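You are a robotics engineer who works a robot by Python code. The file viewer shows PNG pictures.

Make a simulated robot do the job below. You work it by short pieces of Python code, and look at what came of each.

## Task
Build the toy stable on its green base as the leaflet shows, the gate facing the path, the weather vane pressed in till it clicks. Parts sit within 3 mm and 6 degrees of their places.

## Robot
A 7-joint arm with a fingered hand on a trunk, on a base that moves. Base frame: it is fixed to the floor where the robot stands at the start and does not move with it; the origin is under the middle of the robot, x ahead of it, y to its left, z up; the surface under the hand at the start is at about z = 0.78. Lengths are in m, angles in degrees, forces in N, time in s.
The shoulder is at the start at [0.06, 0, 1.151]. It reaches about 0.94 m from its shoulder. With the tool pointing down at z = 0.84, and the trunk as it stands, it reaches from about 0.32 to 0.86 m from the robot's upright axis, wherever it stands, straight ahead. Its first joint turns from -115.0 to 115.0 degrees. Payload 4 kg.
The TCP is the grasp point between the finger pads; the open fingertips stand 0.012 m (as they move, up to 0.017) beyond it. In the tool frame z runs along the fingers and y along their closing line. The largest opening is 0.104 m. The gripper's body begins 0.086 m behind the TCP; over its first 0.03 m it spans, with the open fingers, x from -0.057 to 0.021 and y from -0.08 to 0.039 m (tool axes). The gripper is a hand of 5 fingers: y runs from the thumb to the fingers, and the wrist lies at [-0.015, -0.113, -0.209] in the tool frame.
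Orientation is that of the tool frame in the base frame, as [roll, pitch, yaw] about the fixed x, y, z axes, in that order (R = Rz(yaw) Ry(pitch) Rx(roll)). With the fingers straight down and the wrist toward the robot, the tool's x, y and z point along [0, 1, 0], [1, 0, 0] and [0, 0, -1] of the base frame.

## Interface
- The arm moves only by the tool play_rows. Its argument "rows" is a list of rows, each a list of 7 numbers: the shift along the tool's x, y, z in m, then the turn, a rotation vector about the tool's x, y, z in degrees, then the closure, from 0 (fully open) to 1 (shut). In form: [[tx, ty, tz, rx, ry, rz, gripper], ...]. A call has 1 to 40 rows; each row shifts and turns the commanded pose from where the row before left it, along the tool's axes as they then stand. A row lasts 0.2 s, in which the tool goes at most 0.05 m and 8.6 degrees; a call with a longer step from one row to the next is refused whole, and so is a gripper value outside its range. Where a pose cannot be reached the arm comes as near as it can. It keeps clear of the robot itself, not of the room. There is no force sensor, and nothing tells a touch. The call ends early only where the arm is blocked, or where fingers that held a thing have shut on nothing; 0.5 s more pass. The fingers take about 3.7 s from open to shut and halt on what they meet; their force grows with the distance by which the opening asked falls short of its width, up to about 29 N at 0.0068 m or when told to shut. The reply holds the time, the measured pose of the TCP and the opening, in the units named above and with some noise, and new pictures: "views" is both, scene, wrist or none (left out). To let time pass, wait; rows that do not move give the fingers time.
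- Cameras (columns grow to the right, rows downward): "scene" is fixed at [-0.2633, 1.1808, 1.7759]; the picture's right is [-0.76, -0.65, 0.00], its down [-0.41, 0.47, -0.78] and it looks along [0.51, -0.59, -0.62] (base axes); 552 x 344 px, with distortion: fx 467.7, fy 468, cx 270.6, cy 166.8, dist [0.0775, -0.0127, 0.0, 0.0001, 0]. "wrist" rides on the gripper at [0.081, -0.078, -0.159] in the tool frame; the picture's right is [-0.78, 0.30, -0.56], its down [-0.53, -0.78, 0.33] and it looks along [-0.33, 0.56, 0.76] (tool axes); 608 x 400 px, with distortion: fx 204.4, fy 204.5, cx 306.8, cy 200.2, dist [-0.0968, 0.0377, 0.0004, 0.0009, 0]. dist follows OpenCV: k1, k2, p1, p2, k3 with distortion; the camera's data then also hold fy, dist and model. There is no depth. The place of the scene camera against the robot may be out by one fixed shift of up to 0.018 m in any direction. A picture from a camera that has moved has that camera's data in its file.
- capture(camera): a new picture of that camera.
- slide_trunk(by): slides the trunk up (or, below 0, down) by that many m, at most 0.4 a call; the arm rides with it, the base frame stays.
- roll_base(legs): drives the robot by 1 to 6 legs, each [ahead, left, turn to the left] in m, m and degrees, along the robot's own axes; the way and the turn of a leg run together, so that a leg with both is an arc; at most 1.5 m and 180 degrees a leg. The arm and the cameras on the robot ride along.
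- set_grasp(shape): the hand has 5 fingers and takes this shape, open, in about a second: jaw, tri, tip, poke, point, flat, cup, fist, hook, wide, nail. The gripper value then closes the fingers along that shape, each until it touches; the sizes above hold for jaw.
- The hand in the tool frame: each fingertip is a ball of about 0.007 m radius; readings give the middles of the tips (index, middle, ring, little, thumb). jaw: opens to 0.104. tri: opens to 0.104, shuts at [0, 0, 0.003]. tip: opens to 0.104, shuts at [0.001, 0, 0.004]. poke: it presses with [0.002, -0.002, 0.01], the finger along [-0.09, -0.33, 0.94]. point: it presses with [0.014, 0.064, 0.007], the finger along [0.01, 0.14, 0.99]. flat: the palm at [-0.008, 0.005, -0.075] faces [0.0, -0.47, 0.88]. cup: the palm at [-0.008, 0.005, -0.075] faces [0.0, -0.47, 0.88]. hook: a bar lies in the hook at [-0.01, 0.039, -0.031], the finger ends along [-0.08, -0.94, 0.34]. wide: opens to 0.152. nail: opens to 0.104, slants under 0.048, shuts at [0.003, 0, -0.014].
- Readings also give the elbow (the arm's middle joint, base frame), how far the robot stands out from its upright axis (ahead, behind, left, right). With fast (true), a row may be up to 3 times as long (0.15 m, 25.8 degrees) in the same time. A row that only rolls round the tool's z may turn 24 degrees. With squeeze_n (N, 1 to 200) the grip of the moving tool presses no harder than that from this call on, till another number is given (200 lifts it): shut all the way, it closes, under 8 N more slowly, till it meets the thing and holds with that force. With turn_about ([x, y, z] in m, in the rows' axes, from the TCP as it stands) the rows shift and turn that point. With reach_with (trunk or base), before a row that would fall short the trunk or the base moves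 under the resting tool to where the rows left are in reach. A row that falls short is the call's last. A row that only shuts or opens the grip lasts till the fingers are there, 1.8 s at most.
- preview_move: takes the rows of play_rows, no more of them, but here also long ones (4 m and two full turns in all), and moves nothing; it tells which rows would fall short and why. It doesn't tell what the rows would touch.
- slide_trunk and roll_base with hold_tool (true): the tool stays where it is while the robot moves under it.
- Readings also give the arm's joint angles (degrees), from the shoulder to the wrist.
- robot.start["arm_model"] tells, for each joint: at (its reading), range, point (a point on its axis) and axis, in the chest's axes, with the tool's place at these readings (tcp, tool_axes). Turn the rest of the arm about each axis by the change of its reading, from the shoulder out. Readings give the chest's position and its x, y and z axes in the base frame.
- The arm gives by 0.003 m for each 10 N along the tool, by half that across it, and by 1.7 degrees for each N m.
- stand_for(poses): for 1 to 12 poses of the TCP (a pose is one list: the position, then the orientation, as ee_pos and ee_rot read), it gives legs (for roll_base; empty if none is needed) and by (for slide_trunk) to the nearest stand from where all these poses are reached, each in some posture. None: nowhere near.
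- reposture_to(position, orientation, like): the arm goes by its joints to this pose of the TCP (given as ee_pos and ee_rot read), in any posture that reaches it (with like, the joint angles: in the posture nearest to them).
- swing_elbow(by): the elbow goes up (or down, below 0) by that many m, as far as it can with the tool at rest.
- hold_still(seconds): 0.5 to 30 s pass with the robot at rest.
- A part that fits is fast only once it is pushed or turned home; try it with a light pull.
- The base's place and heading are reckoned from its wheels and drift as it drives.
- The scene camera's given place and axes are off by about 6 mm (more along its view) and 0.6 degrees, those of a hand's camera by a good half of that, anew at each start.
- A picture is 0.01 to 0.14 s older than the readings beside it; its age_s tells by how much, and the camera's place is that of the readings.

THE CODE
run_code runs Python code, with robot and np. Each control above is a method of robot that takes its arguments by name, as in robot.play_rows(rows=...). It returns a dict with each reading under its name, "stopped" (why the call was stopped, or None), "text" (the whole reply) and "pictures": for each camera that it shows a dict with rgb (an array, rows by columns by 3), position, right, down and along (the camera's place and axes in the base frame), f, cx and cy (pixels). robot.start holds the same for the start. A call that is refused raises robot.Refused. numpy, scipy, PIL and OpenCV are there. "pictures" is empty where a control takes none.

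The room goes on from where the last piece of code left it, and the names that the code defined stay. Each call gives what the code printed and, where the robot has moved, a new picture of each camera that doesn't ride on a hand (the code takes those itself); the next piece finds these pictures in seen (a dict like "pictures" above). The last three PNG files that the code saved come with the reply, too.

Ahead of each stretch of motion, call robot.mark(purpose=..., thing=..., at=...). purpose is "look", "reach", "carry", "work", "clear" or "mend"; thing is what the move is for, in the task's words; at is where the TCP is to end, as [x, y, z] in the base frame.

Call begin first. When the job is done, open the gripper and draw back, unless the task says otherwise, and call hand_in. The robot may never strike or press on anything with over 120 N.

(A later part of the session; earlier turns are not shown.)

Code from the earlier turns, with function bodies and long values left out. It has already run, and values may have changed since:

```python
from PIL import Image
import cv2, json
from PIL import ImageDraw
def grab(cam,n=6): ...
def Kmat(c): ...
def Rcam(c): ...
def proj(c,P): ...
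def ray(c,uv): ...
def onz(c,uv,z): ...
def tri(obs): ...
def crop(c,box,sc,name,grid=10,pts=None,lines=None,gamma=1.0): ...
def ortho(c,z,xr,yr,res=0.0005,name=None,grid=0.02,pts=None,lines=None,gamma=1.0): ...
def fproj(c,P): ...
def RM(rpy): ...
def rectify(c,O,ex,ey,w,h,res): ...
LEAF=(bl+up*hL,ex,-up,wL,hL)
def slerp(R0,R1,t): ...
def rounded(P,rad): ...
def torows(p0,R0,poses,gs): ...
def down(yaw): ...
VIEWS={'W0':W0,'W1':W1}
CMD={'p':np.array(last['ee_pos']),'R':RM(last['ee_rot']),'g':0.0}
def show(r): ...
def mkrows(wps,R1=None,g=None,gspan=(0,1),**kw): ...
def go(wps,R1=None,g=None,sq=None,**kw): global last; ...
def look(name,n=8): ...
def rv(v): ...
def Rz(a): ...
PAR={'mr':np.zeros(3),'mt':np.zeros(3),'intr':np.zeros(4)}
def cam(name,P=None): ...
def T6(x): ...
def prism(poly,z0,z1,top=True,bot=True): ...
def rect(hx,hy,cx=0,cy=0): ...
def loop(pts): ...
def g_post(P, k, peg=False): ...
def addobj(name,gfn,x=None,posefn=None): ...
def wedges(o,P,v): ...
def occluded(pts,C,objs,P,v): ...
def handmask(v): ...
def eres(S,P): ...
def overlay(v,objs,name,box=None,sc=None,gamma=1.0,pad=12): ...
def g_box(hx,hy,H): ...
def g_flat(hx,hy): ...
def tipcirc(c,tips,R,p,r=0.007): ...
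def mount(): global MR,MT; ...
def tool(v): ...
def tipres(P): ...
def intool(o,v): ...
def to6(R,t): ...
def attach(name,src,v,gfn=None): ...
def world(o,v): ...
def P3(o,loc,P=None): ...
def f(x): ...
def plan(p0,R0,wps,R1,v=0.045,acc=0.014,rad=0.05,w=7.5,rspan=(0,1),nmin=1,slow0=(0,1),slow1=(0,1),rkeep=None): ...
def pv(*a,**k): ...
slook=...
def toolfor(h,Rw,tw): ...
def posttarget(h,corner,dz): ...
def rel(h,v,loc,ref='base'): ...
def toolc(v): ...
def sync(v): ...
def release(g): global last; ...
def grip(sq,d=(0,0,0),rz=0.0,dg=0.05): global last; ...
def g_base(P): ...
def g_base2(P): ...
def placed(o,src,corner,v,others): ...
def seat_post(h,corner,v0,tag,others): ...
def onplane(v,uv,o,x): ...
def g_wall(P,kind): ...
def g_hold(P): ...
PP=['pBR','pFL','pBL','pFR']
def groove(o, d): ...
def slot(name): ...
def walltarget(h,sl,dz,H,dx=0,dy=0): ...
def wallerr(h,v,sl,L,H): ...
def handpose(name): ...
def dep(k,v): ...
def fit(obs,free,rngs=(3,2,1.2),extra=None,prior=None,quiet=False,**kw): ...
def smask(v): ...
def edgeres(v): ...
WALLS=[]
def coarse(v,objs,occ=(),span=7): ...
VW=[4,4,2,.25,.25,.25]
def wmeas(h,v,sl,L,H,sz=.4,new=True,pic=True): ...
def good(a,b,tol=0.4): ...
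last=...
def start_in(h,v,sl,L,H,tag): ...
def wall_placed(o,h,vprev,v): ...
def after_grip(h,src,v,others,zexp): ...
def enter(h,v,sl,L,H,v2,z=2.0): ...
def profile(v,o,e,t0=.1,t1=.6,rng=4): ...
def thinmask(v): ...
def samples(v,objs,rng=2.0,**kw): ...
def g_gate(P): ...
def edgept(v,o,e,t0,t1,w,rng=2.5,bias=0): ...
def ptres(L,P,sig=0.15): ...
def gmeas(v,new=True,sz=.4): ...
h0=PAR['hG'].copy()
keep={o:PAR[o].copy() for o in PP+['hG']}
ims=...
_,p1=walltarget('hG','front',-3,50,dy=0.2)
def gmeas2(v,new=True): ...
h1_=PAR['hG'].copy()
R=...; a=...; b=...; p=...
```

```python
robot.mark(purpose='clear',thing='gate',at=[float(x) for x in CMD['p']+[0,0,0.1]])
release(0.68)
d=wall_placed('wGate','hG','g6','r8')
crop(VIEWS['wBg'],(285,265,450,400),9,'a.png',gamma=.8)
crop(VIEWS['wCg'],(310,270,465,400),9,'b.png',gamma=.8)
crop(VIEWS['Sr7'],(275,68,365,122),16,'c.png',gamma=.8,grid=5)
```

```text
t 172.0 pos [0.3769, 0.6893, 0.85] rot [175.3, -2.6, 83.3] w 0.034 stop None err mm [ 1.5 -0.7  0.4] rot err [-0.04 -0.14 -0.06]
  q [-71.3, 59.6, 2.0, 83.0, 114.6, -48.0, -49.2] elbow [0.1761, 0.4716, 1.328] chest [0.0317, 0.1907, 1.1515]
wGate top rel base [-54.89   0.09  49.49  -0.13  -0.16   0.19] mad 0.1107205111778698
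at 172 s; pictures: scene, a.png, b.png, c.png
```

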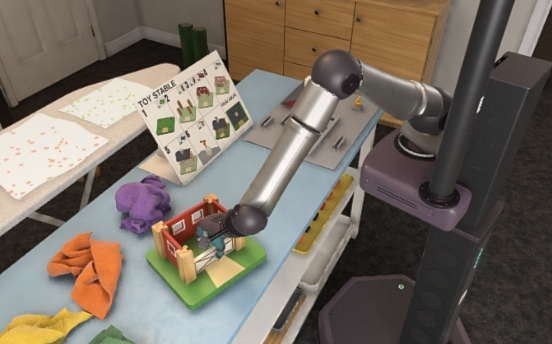

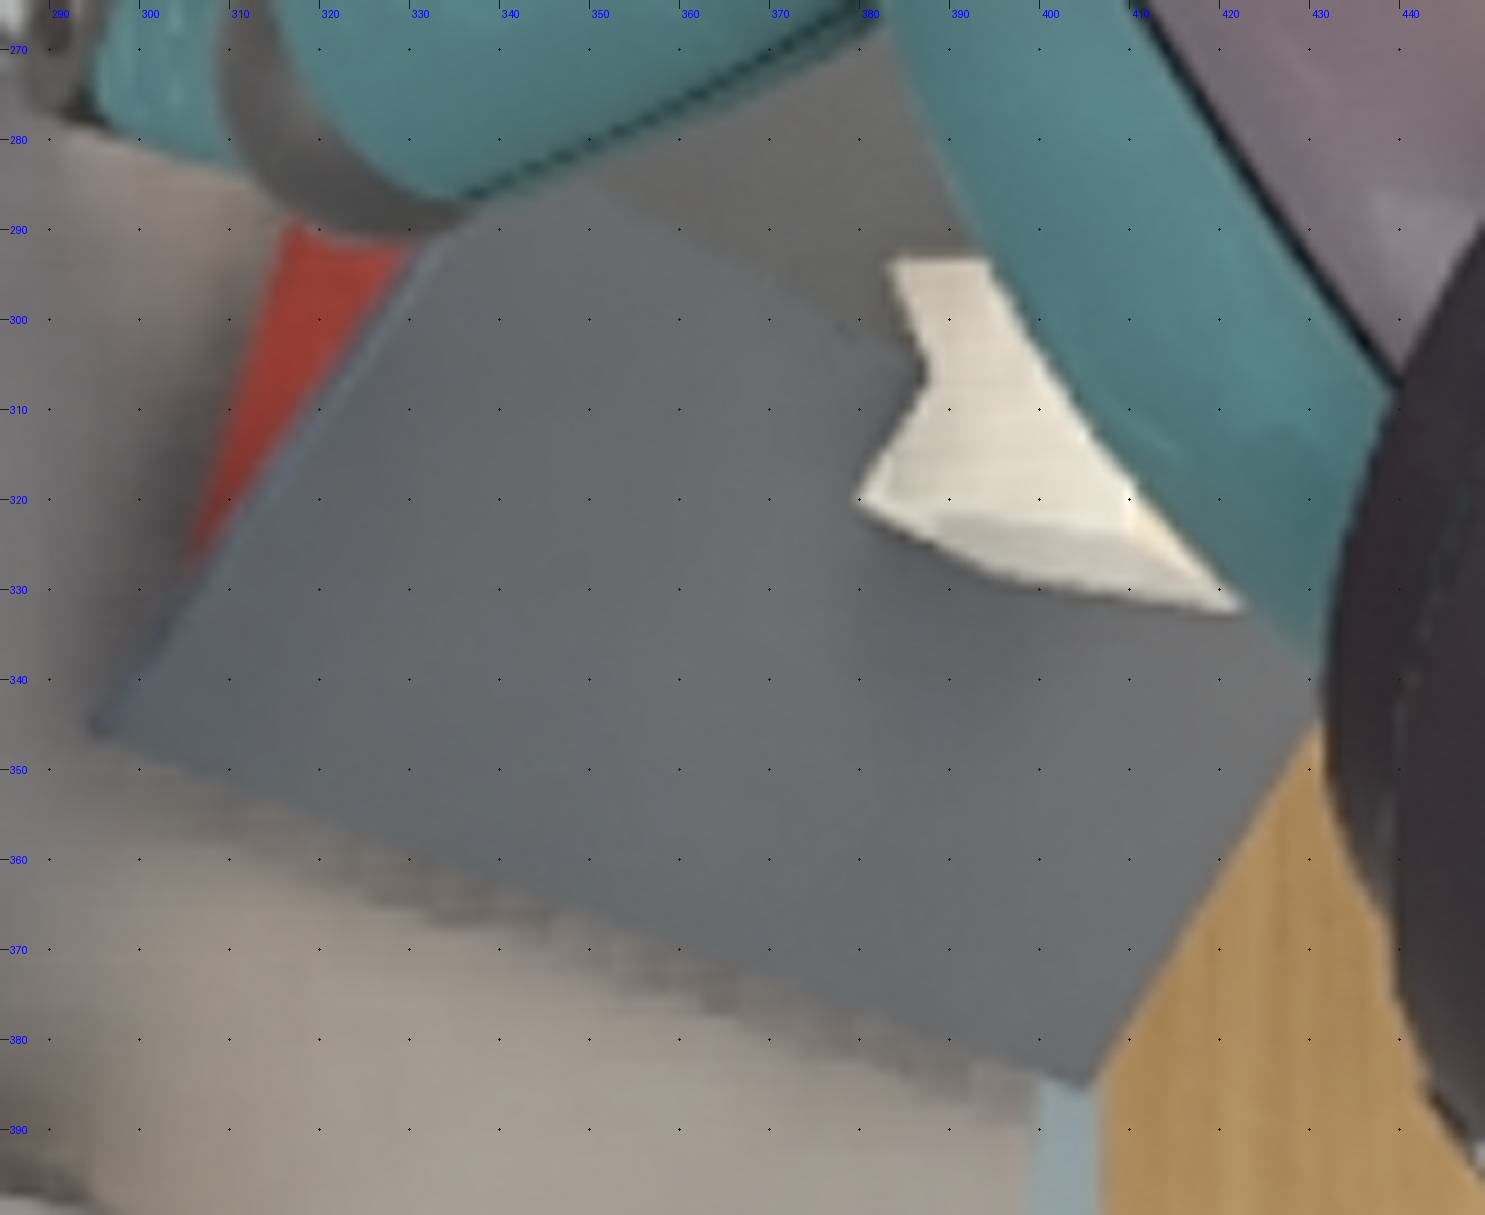

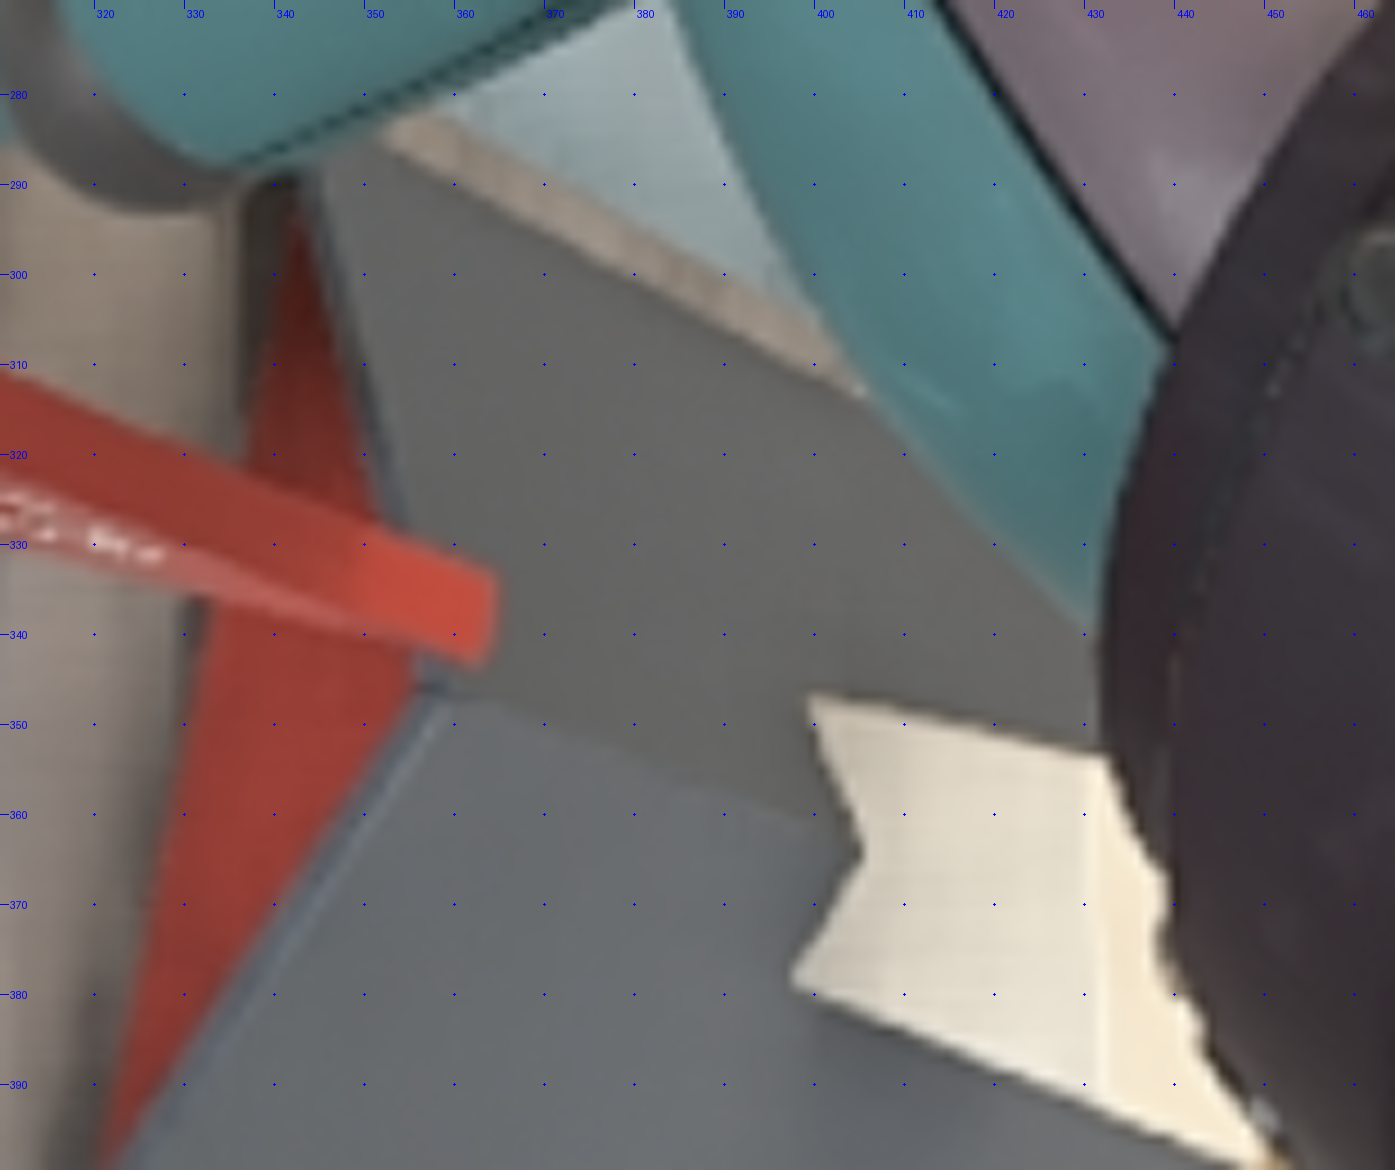

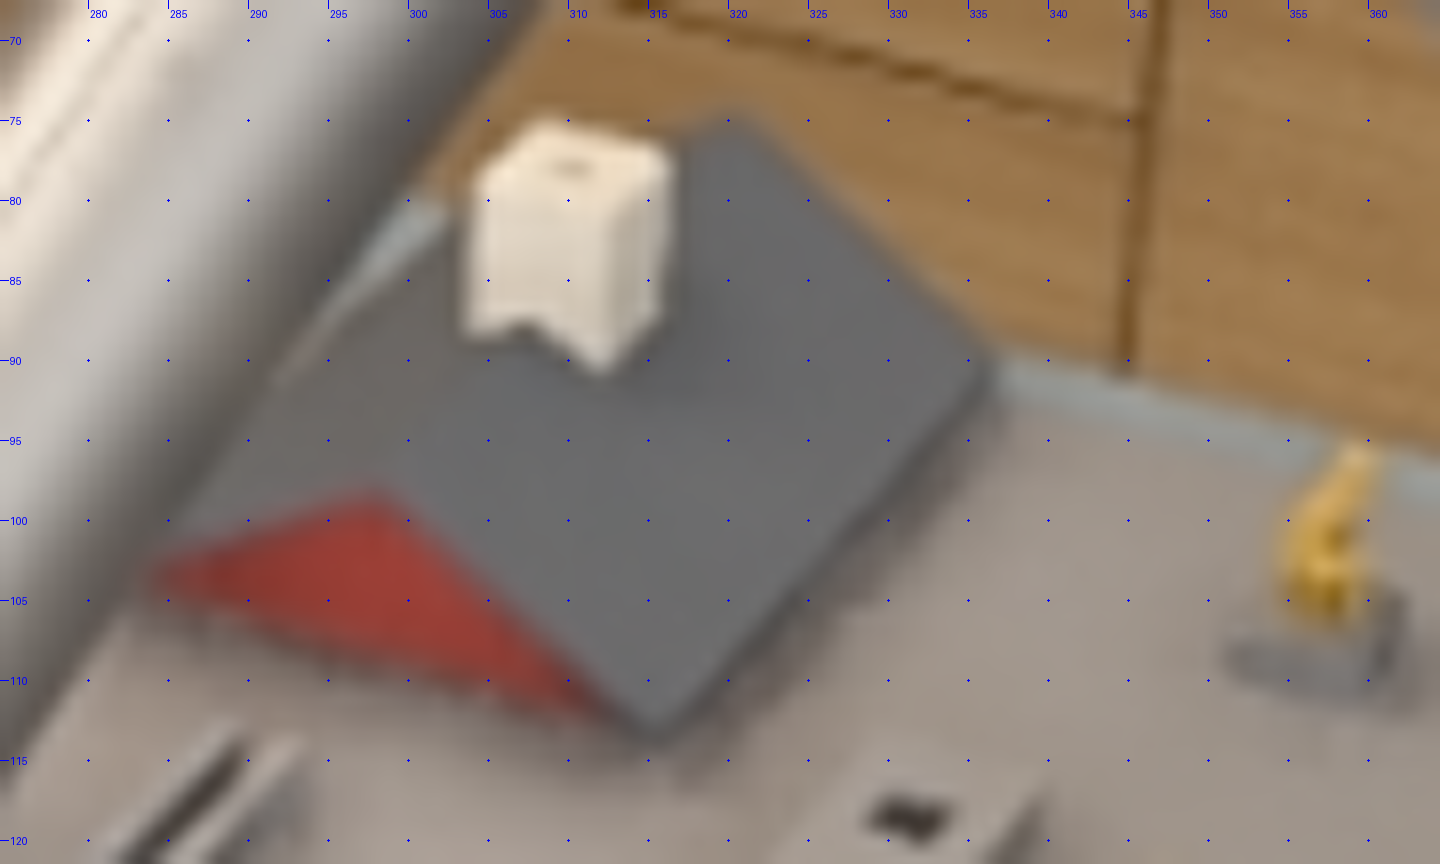

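```python
cB,cC=cam('wBg'),cam('wCg');Rt=Rz(11.95);Q={}
for k,a,b in[('farbot',(383.3,293.2),(399.3,346.7)),('notch',(387.8,306.7),(405.7,364.3)),('nearbot',(379.3,320),(397.3,378.7)),('neartop',(410.3,323.7),(432.3,392.5))]:
    P_,e=tri([(cB,a),(cC,b)]);Q[k]=P_;print(k,P_,(Rt.T@P_*1000).round(1),e)
for k,o in[('eave NL',[(cB,(296,346)),(cam('wAg'),(361,329.5))]),('ridge L',[(cC,(359.3,346.3)),(cam('wAg'),(392,283.5)),(cam('Sr7'),(298.3,96.7))]),('cup top',[(cam('Sr7'),(312.3,81)),(cB,(410.3,323.7)),(cC,(432.3,392.5))])]:
    P_,e=tri(o);print(k,P_,(Rt.T@P_*1000).round(1),e)
print([(Rt.T@onz(cB,q,z)[0]*1000).round(1) for q in((296,346),(405.5,385.7)) for z in(0.8,0.805)])
print([(Rt.T@onz(cB,q,z)[0]*1000).round(1) for q in((316,290),(305.5,327)) for z in(0.794,0.802)],[(Rt.T@onz(cC,q,z)[0]*1000).round(1) for q in((339,305),(321,395)) for z in(0.794,0.802)])
```

```text
farbot [ 0.7172 -0.135   0.8466] [ 673.7 -280.6  846.6] [array([ 0., -0.]), array([-0.,  0.])]
notch [ 0.6996 -0.138   0.857 ] [ 655.8 -279.9  857. ] [array([ 0.1, -0. ]), array([-0.1,  0. ])]
nearbot [ 0.6823 -0.1414  0.8462] [ 638.2 -279.6  846.2] [array([ 0.1, -0. ]), array([-0.1,  0. ])]
neartop [ 0.6825 -0.1411  0.8893] [ 638.5 -279.4  889.3] [array([-0.5,  0.1]), array([ 0.5, -0. ])]
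eave NL [ 0.6063 -0.0704  0.8036] [ 578.6 -194.4  803.6] [array([-0.1, -0.4]), array([0.1, 0.3])]
ridge L [ 0.6828 -0.0602  0.8488] [ 655.5 -200.3  848.8] [array([-0.4,  0.9]), array([ 2.4, -2.8]), array([0.7, 1. ])]
cup top [ 0.6823 -0.1403  0.8891] [ 638.4 -278.5  889.1] [array([ 0.1, -0.3]), array([-1. , -0.1]), array([-0.1, -0.2])]
[array([ 578.1, -197.1,  800. ]), array([ 578.2, -193.8,  805. ]), array([ 578. , -416.2,  800. ]), array([ 578.1, -408.3,  805. ])]
[array([ 649.3, -206. ,  794. ]), array([ 647.3, -200.6,  802. ]), array([ 601.3, -206.6,  794. ]), array([ 600.8, -201.1,  802. ])] [array([ 702.6, -206.2,  794. ]), array([ 700.7, -199.1,  802. ]), array([ 595.3, -207.1,  794. ]), array([ 596.9, -200. ,  802. ])]
at 172 s; pictures: none, as the robot has not moved
```

```python
import inspect
im=rectify(cam('wCg'),*LEAF,0.0003)
print(type(im))
if isinstance(im,np.ndarray): im=Image.fromarray(np.clip(im,0,255).astype(np.uint8))
im.save('leaf.png')
crop(cam('wBg'),(0,0,608,400),2,'a.png',grid=50)
crop(cam('p4g'),(0,0,608,400),2,'b.png',grid=50)
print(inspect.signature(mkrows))
```

```text
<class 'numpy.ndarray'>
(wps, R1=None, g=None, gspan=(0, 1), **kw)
at 172 s; pictures: leaf.png, a.png, b.png
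```

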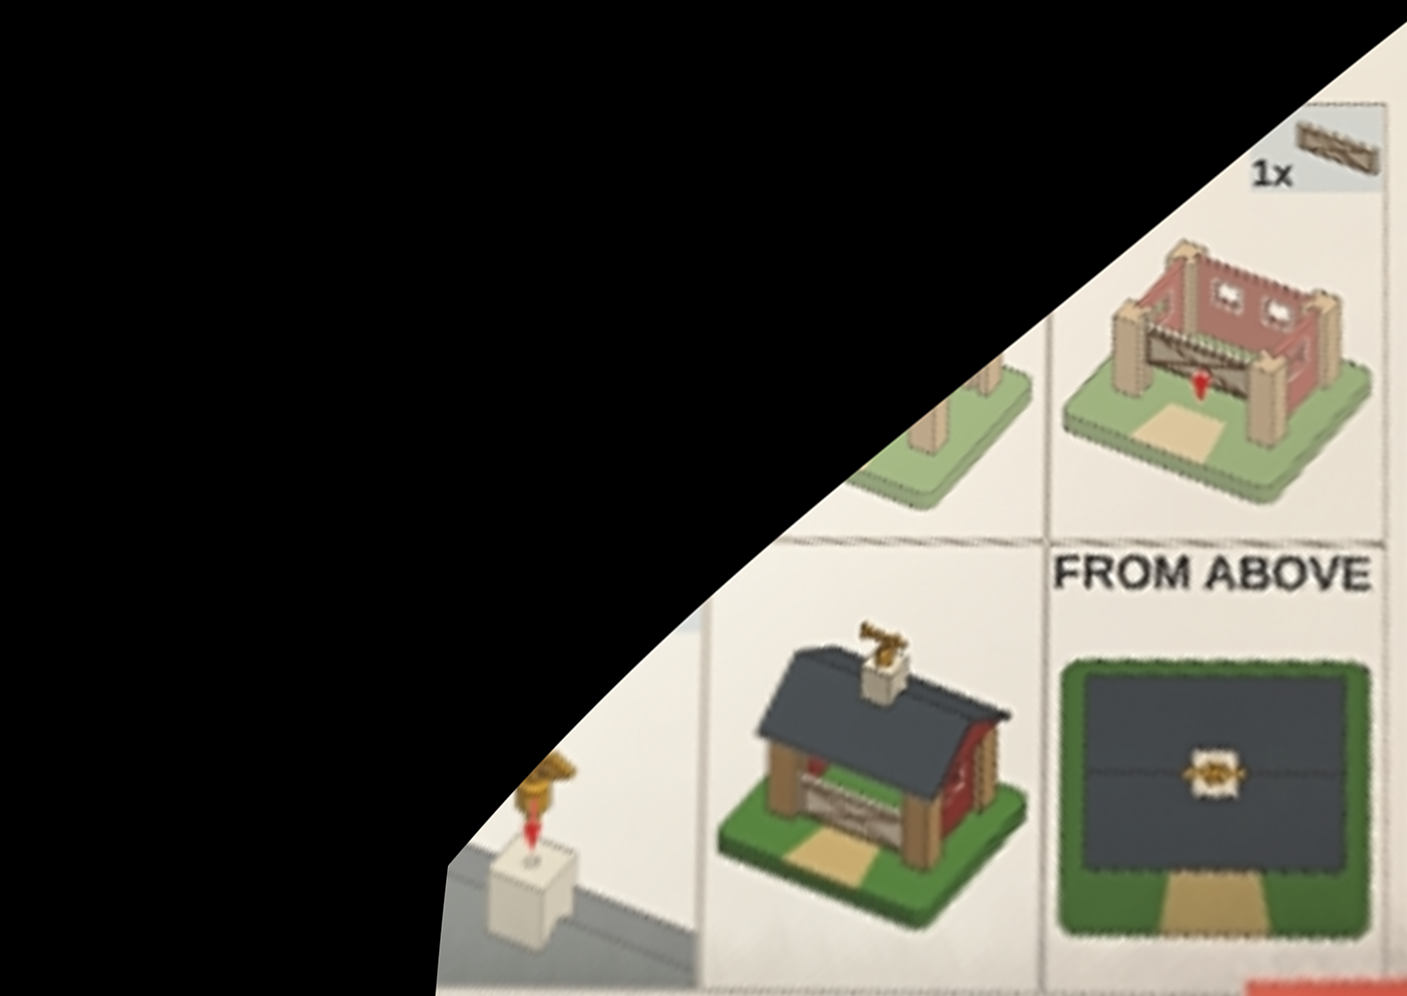

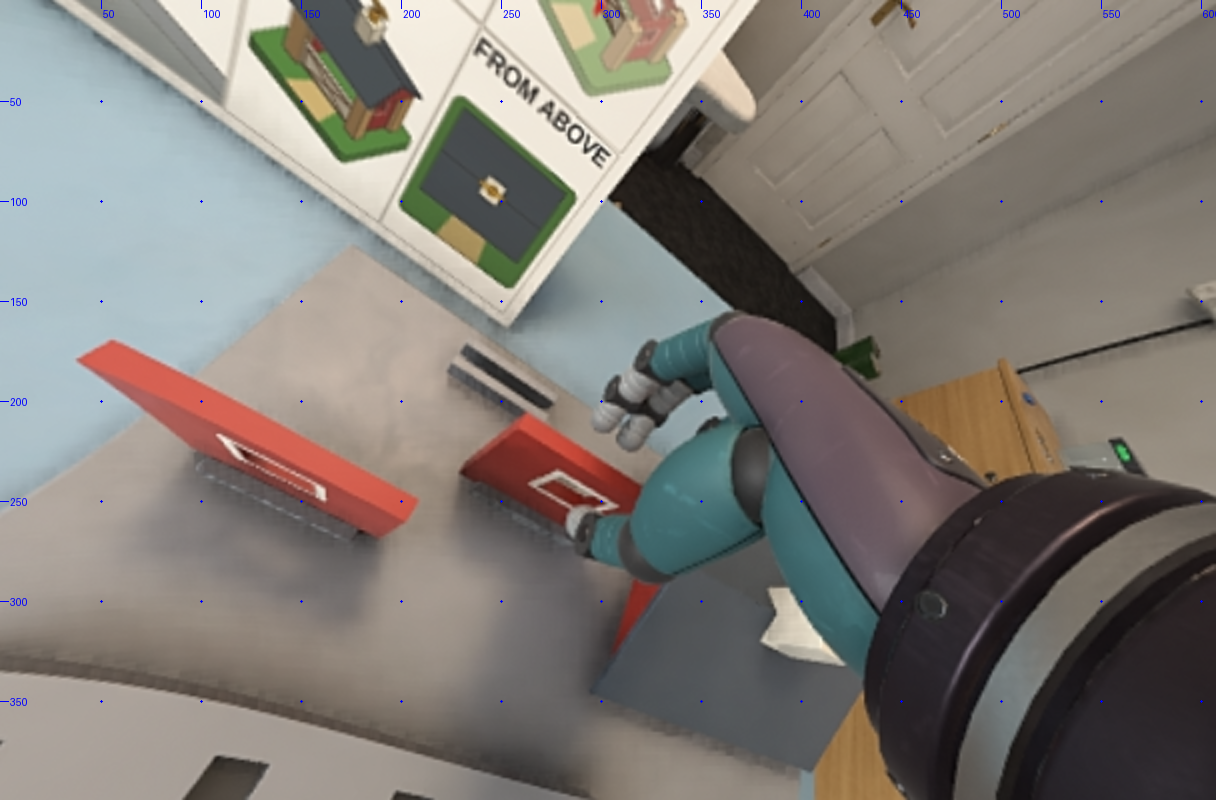

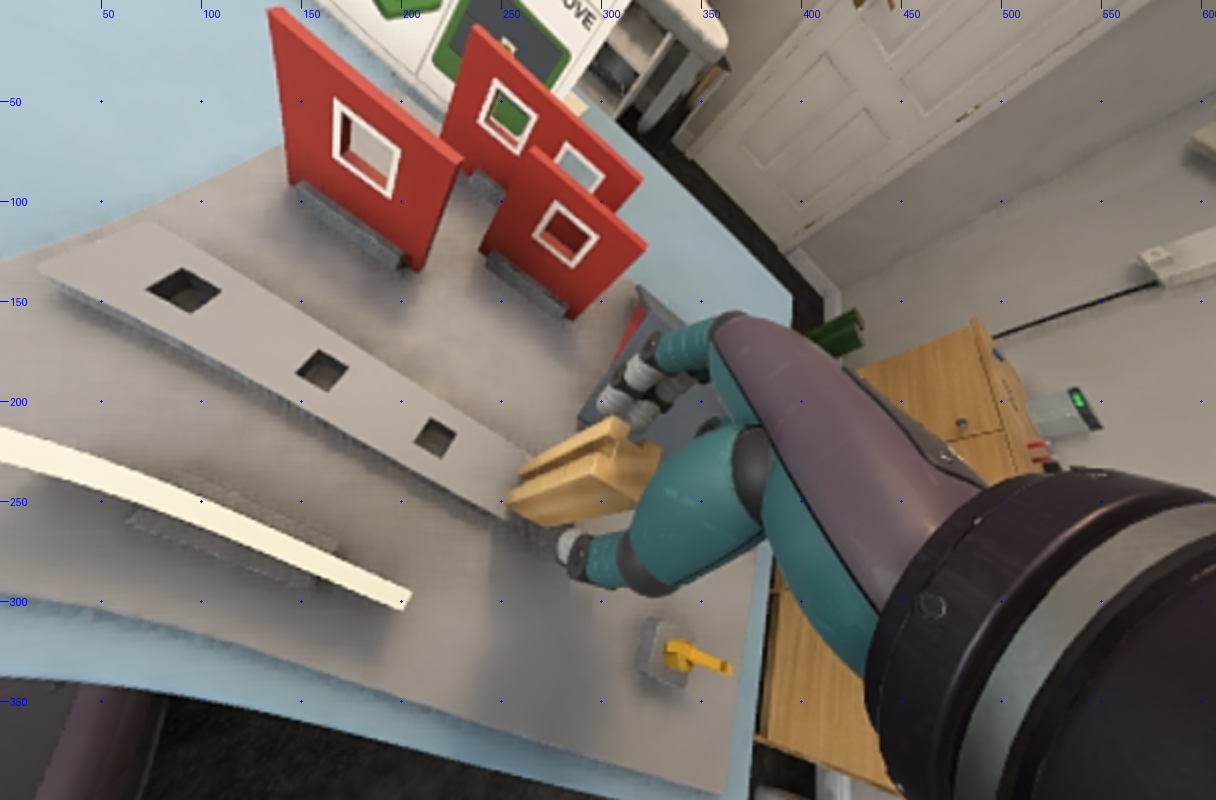

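```python
O,ex,ey,w_,h_=LEAF
def lp(x,y): return O+ex*x*0.0003+ey*y*0.0003
res=[]
for v in VIEWS:
    if v.startswith('S'):continue
    c=cam(v)
    P=np.array([lp(10,550),lp(700,550),lp(700,990),lp(10,990)])
    dd=P-c['position']
    if (dd@c['along']<0.3*np.linalg.norm(dd,axis=1)).any():continue
    uv=fproj(c,P)
    ins=((uv[:,0]>0)&(uv[:,0]<608)&(uv[:,1]>0)&(uv[:,1]<400)).sum()
    res.append((round(cv2.contourArea(uv.astype(np.float32))),v,int(ins)))
print(sorted(res,reverse=True)[:25])
ims=[]
for v in ['p1h','W1','W0']:
    ims.append(np.clip(rectify(cam(v),*LEAF,0.0003),0,255).astype(np.uint8))
Image.fromarray(ims[0]).save('l0.png');Image.fromarray(ims[1]).save('l1.png');Image.fromarray(ims[2]).save('l2.png')
```

```text
[(108211, 'p3g', 1), (107912, 'p3c', 1), (89417, 'gc', 1), (87309, 'gg', 1), (64978, 'r7', 2), (60084, 'wA4', 2), (52022, 'wAc', 2), (47693, 'wAg', 2), (37155, 'p2g', 1), (35724, 'p2c', 1), (20751, 'p1g2', 2), (20736, 'p1c', 2), (15530, 'wA3', 2), (15228, 'wA1', 2), (14693, 'wA2a', 2), (11058, 'p1h', 3), (9484, 'W0', 3), (5491, 'W1', 4), (5136, 'r1', 4), (5133, 'c1d', 4), (4999, 'c1c', 4), (4966, 'c1a', 4), (4750, 'c1b', 4), (4058, 'r4', 4), (4026, 'c4d', 4)]
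at 172 s; pictures: l0.png, l1.png, l2.png
```

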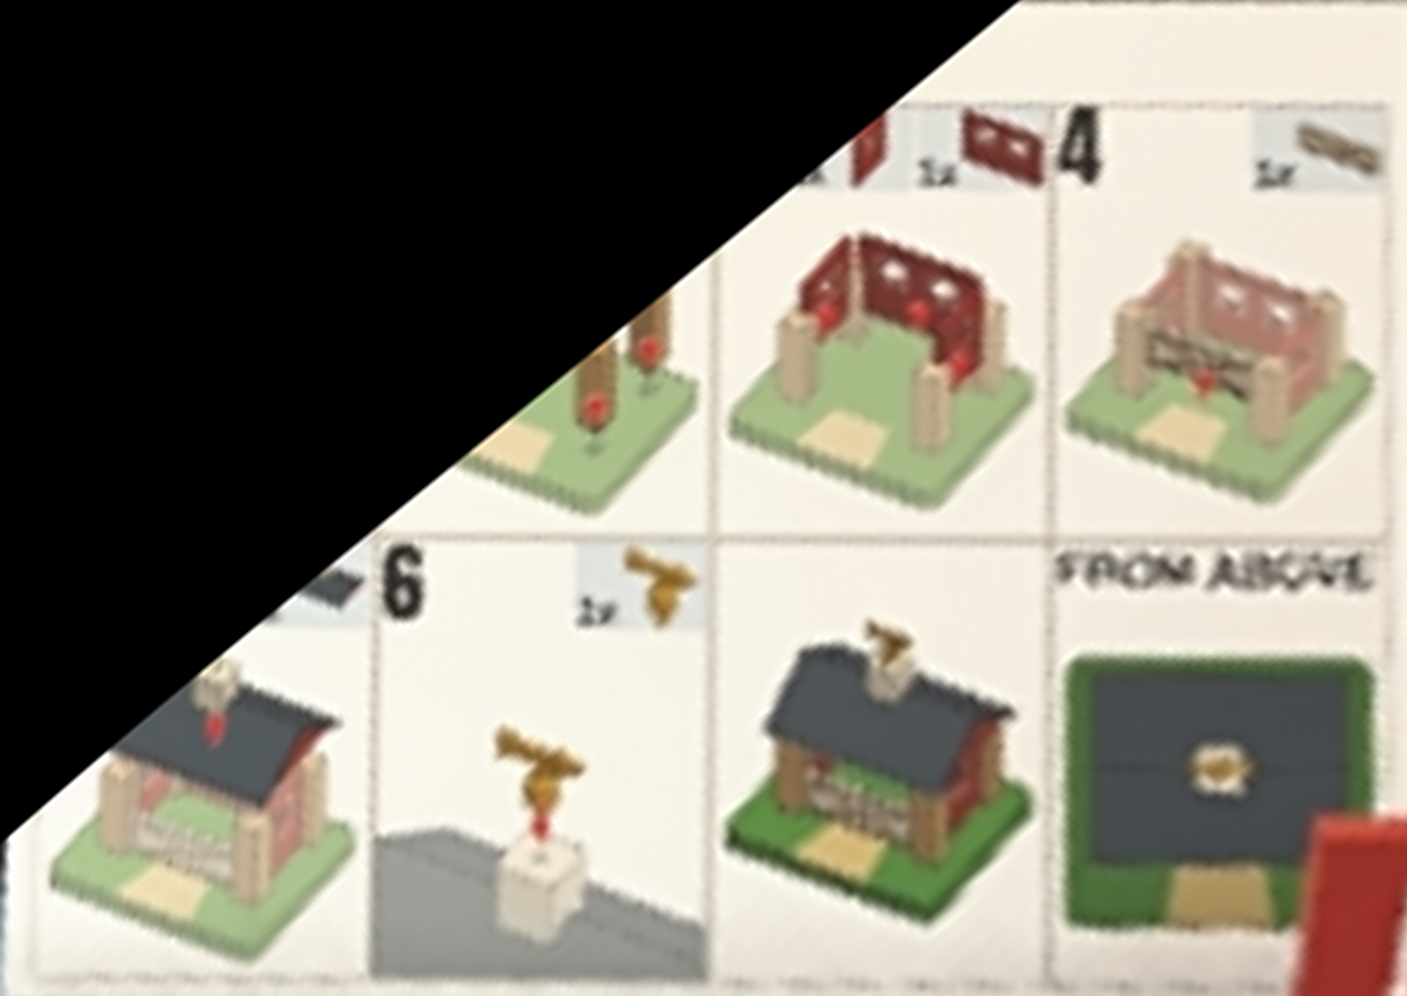

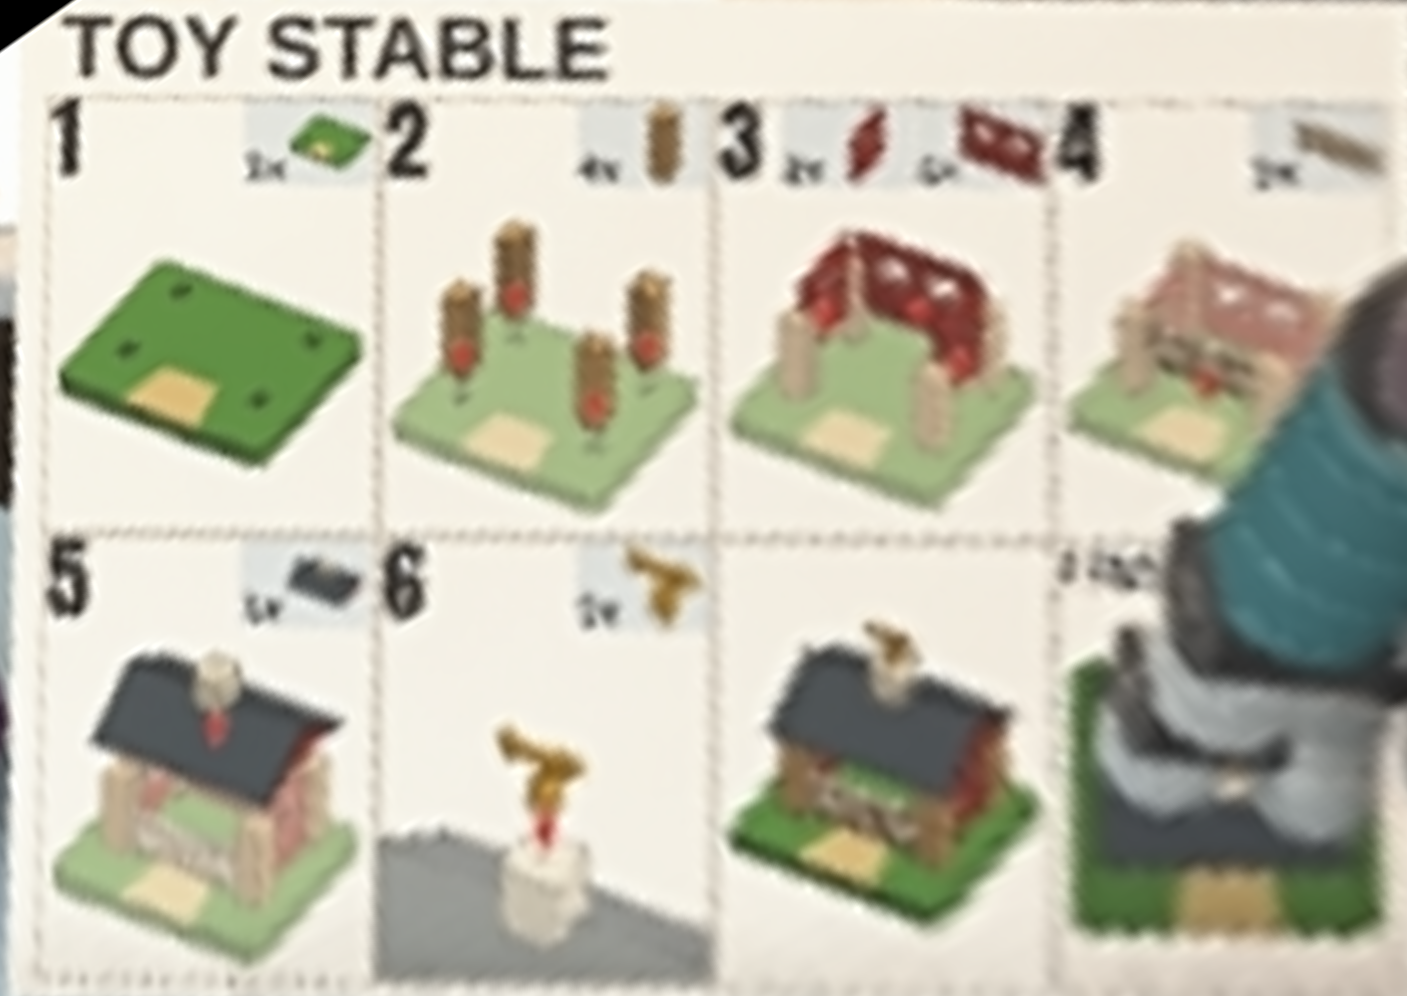

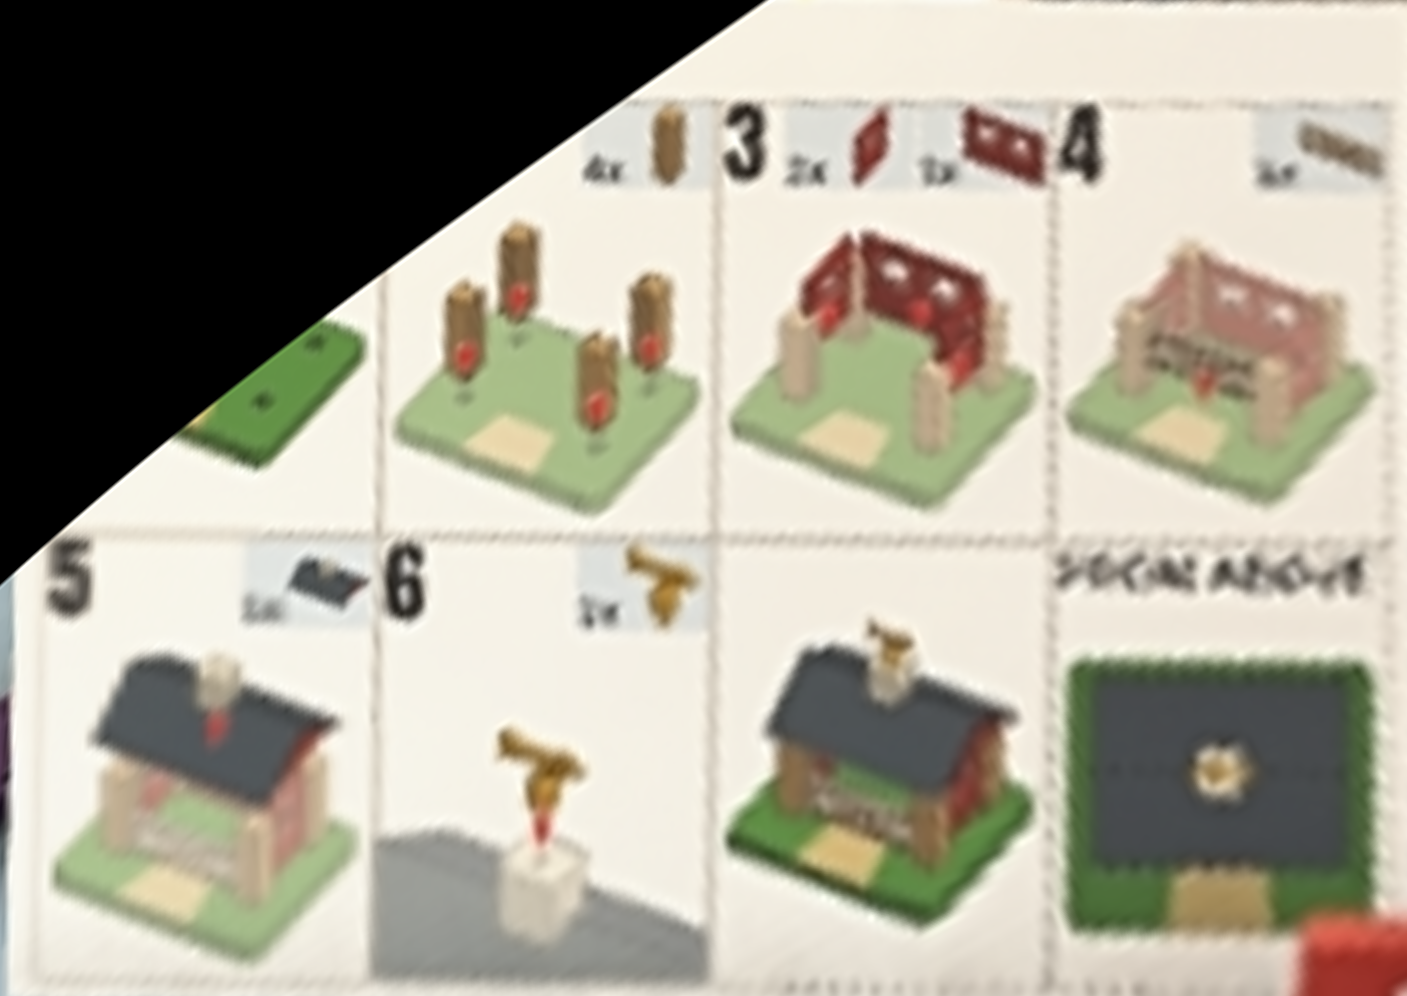

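```python
tiles=[]
for v in ['r7','wA4','wAc','wAg','wA3','p1g2']:
    a=np.clip(rectify(cam(v),*LEAF,0.0003),0,255).astype(np.uint8)[530:1000,0:720]
    tiles.append(a)
Image.fromarray(np.vstack([np.hstack(tiles[:2]),np.hstack(tiles[2:4]),np.hstack(tiles[4:6])])).save('l0.png')
Pv=np.array([0.518,-0.215,0.825])
tiles=[];names=[]
for v in VIEWS:
    if v.startswith('S'):continue
    c=cam(v);dd=Pv-c['position']
    if dd@c['along']<0.3*np.linalg.norm(dd):continue
    uv=fproj(c,Pv[None])[0]
    if 0<uv[0]<608 and 0<uv[1]<400 and np.linalg.norm(dd)<0.6: print(v,uv.round(),np.linalg.norm(dd).round(3));names.append((v,uv))
for v,uv in names:
    c=cam(v);x0=int(np.clip(uv[0]-35,0,608-70));y0=int(np.clip(uv[1]-35,0,400-70))
    im=crop(c,(x0,y0,x0+70,y0+70),5,'t.png',grid=10);ImageDraw.Draw(im).text((150,330),v,fill=(255,255,0));tiles.append(np.array(im))
while len(tiles)%4:tiles.append(tiles[0]*0)
Image.fromarray(np.vstack([np.hstack(tiles[i:i+4]) for i in range(0,len(tiles),4)])).save('v0.png')
```

```text
W0 [348. 313.] 0.585
p1h [396. 351.] 0.508
p1g2 [430. 362.] 0.471
p1c [429. 362.] 0.472
p2g [404. 362.] 0.408
p2c [404. 360.] 0.409
p3g [377. 347.] 0.353
p3c [377. 347.] 0.353
p4g [342. 325.] 0.307
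p4c [343. 329.] 0.307
gg [430. 295.] 0.382
gc [433. 297.] 0.382
at 172 s; pictures: l0.png, t.png, v0.png
```

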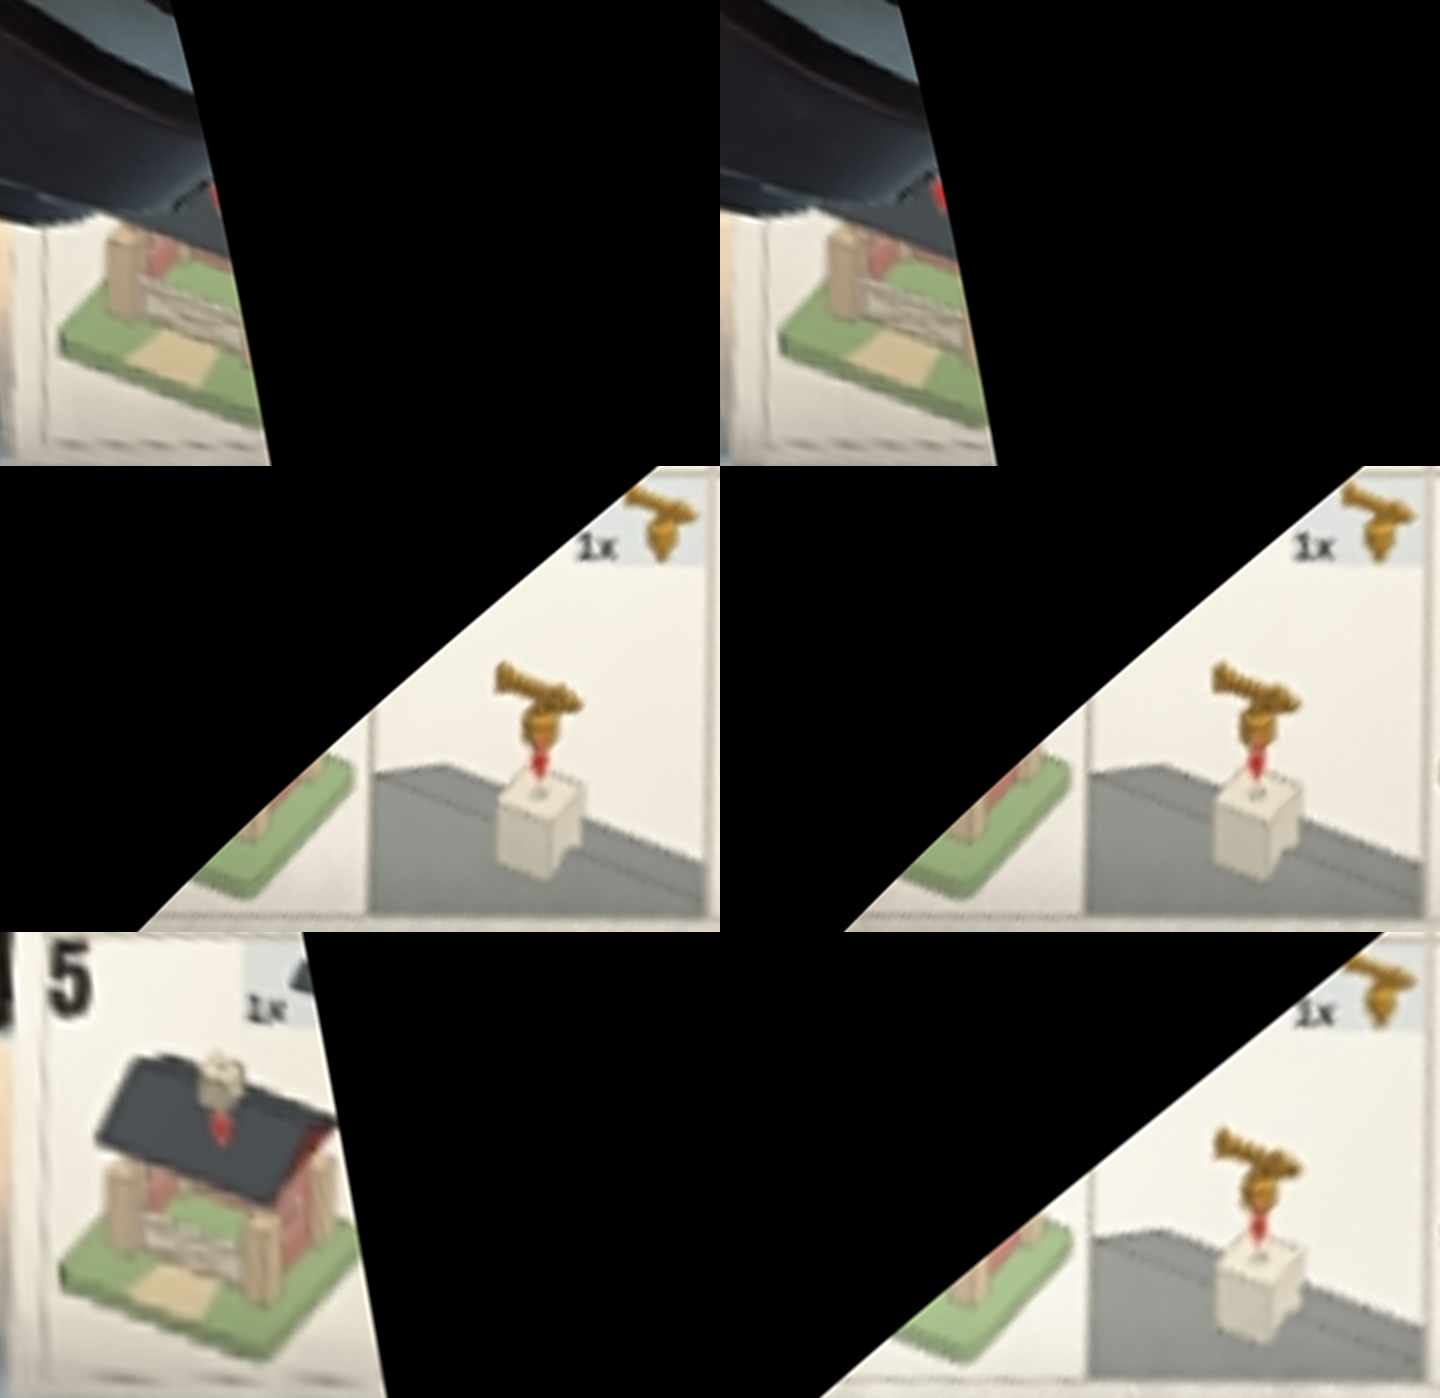

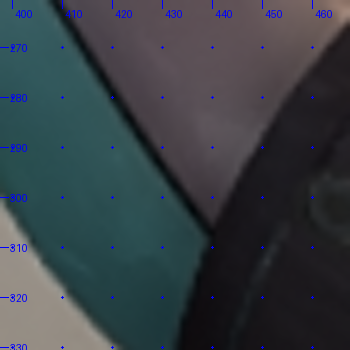

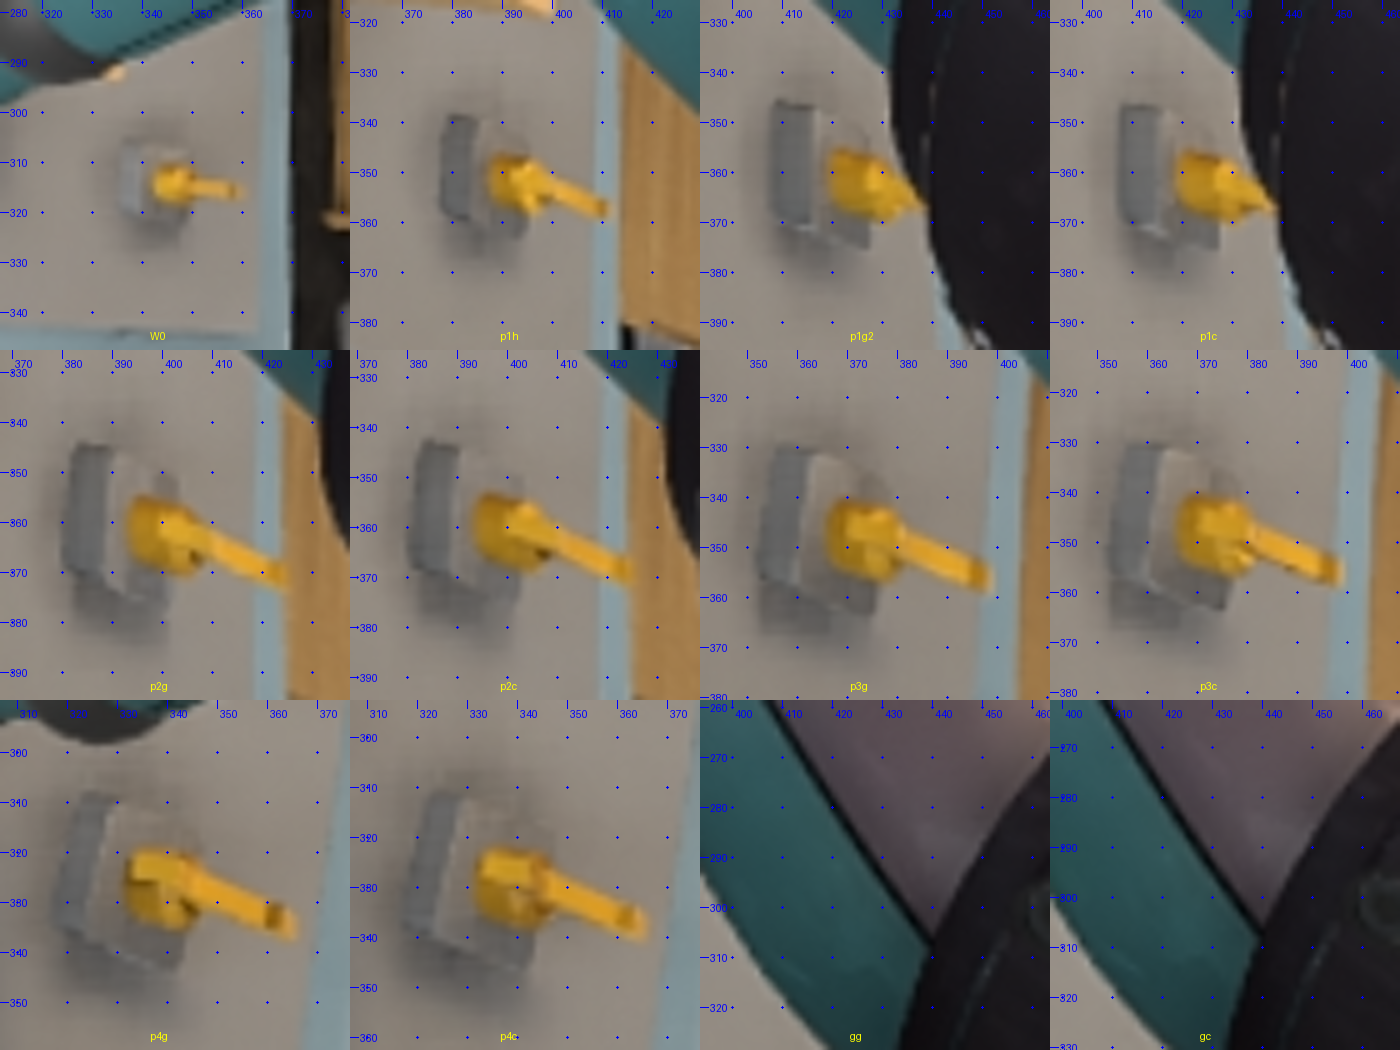

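```python
PAR['roofdim']=np.array([18.,-32.5,0.62,78.,105.,4.,97.,-87.])  # cupola half, ridge z, slope, half width, half length, thickness(normal), gable y, gable bottom z
def g_roof(P):
    cw,zr,sl,hw,hl,th,gy,gz=P['roofdim']
    zc=zr-sl*cw;ze=zr-sl*hw;n=np.array([sl,1])/np.hypot(sl,1)
    E=loop([(cw,cw,0),(-cw,cw,0),(-cw,-cw,0),(cw,-cw,0)])
    for x,y in rect(cw,cw):E.append([(x,y,0),(x,y,zc)])
    for s in(1,-1):
        E.append([(s*cw,cw,zc),(s*cw,-cw,zc)])
        for t in(1,-1):E.append([(s*cw,t*cw,zc),(0,t*cw,zr)])
    for s in(1,-1):
        E.append([(s*hw,hl,ze),(s*hw,-hl,ze)])
        E.append([(0,s*cw,zr),(0,s*hl,zr)])
        for t in(1,-1):E.append([(s*hw,t*hl,ze),(0,t*hl,zr)])
    xu=hw-th*n[0];zu=ze-th*n[1];zru=zr-th/n[1]
    for s in(1,-1):
        E.append([(s*xu,hl,zu),(s*xu,-hl,zu)])
        for t in(1,-1):E.append([(s*xu,t*hl,zu),(0,t*hl,zru)])
    for t in(1,-1):E.append([(-60,t*gy,gz),(60,t*gy,gz)])
    B=[[[-cw,-cw,zc],[cw,cw,0]]]
    for x in np.linspace(0,xu,24)[1:]:
        z=zr-sl*x;dx=xu/23
        B.append([[x-dx,-hl,z-th/n[1]+sl*dx],[x,hl,z]]);B.append([[-x,-hl,z-th/n[1]+sl*dx],[-x+dx,hl,z]])
        if x<70:B.append([[-x,-gy,gz],[x,gy,z-1]])
    return np.array(E,float)*1e-3,np.array(B,float)*1e-3
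addobj('roof',g_roof,[703.4,-155.4,889.2,0,0,11.95])
tiles=[]
for v in ['wBg','wCg','wAg']:
    overlay(v,['roof'],v+'.png',gamma=0.7)
```

```text
at 172 s; pictures: wBg.png, wCg.png, wAg.png
```

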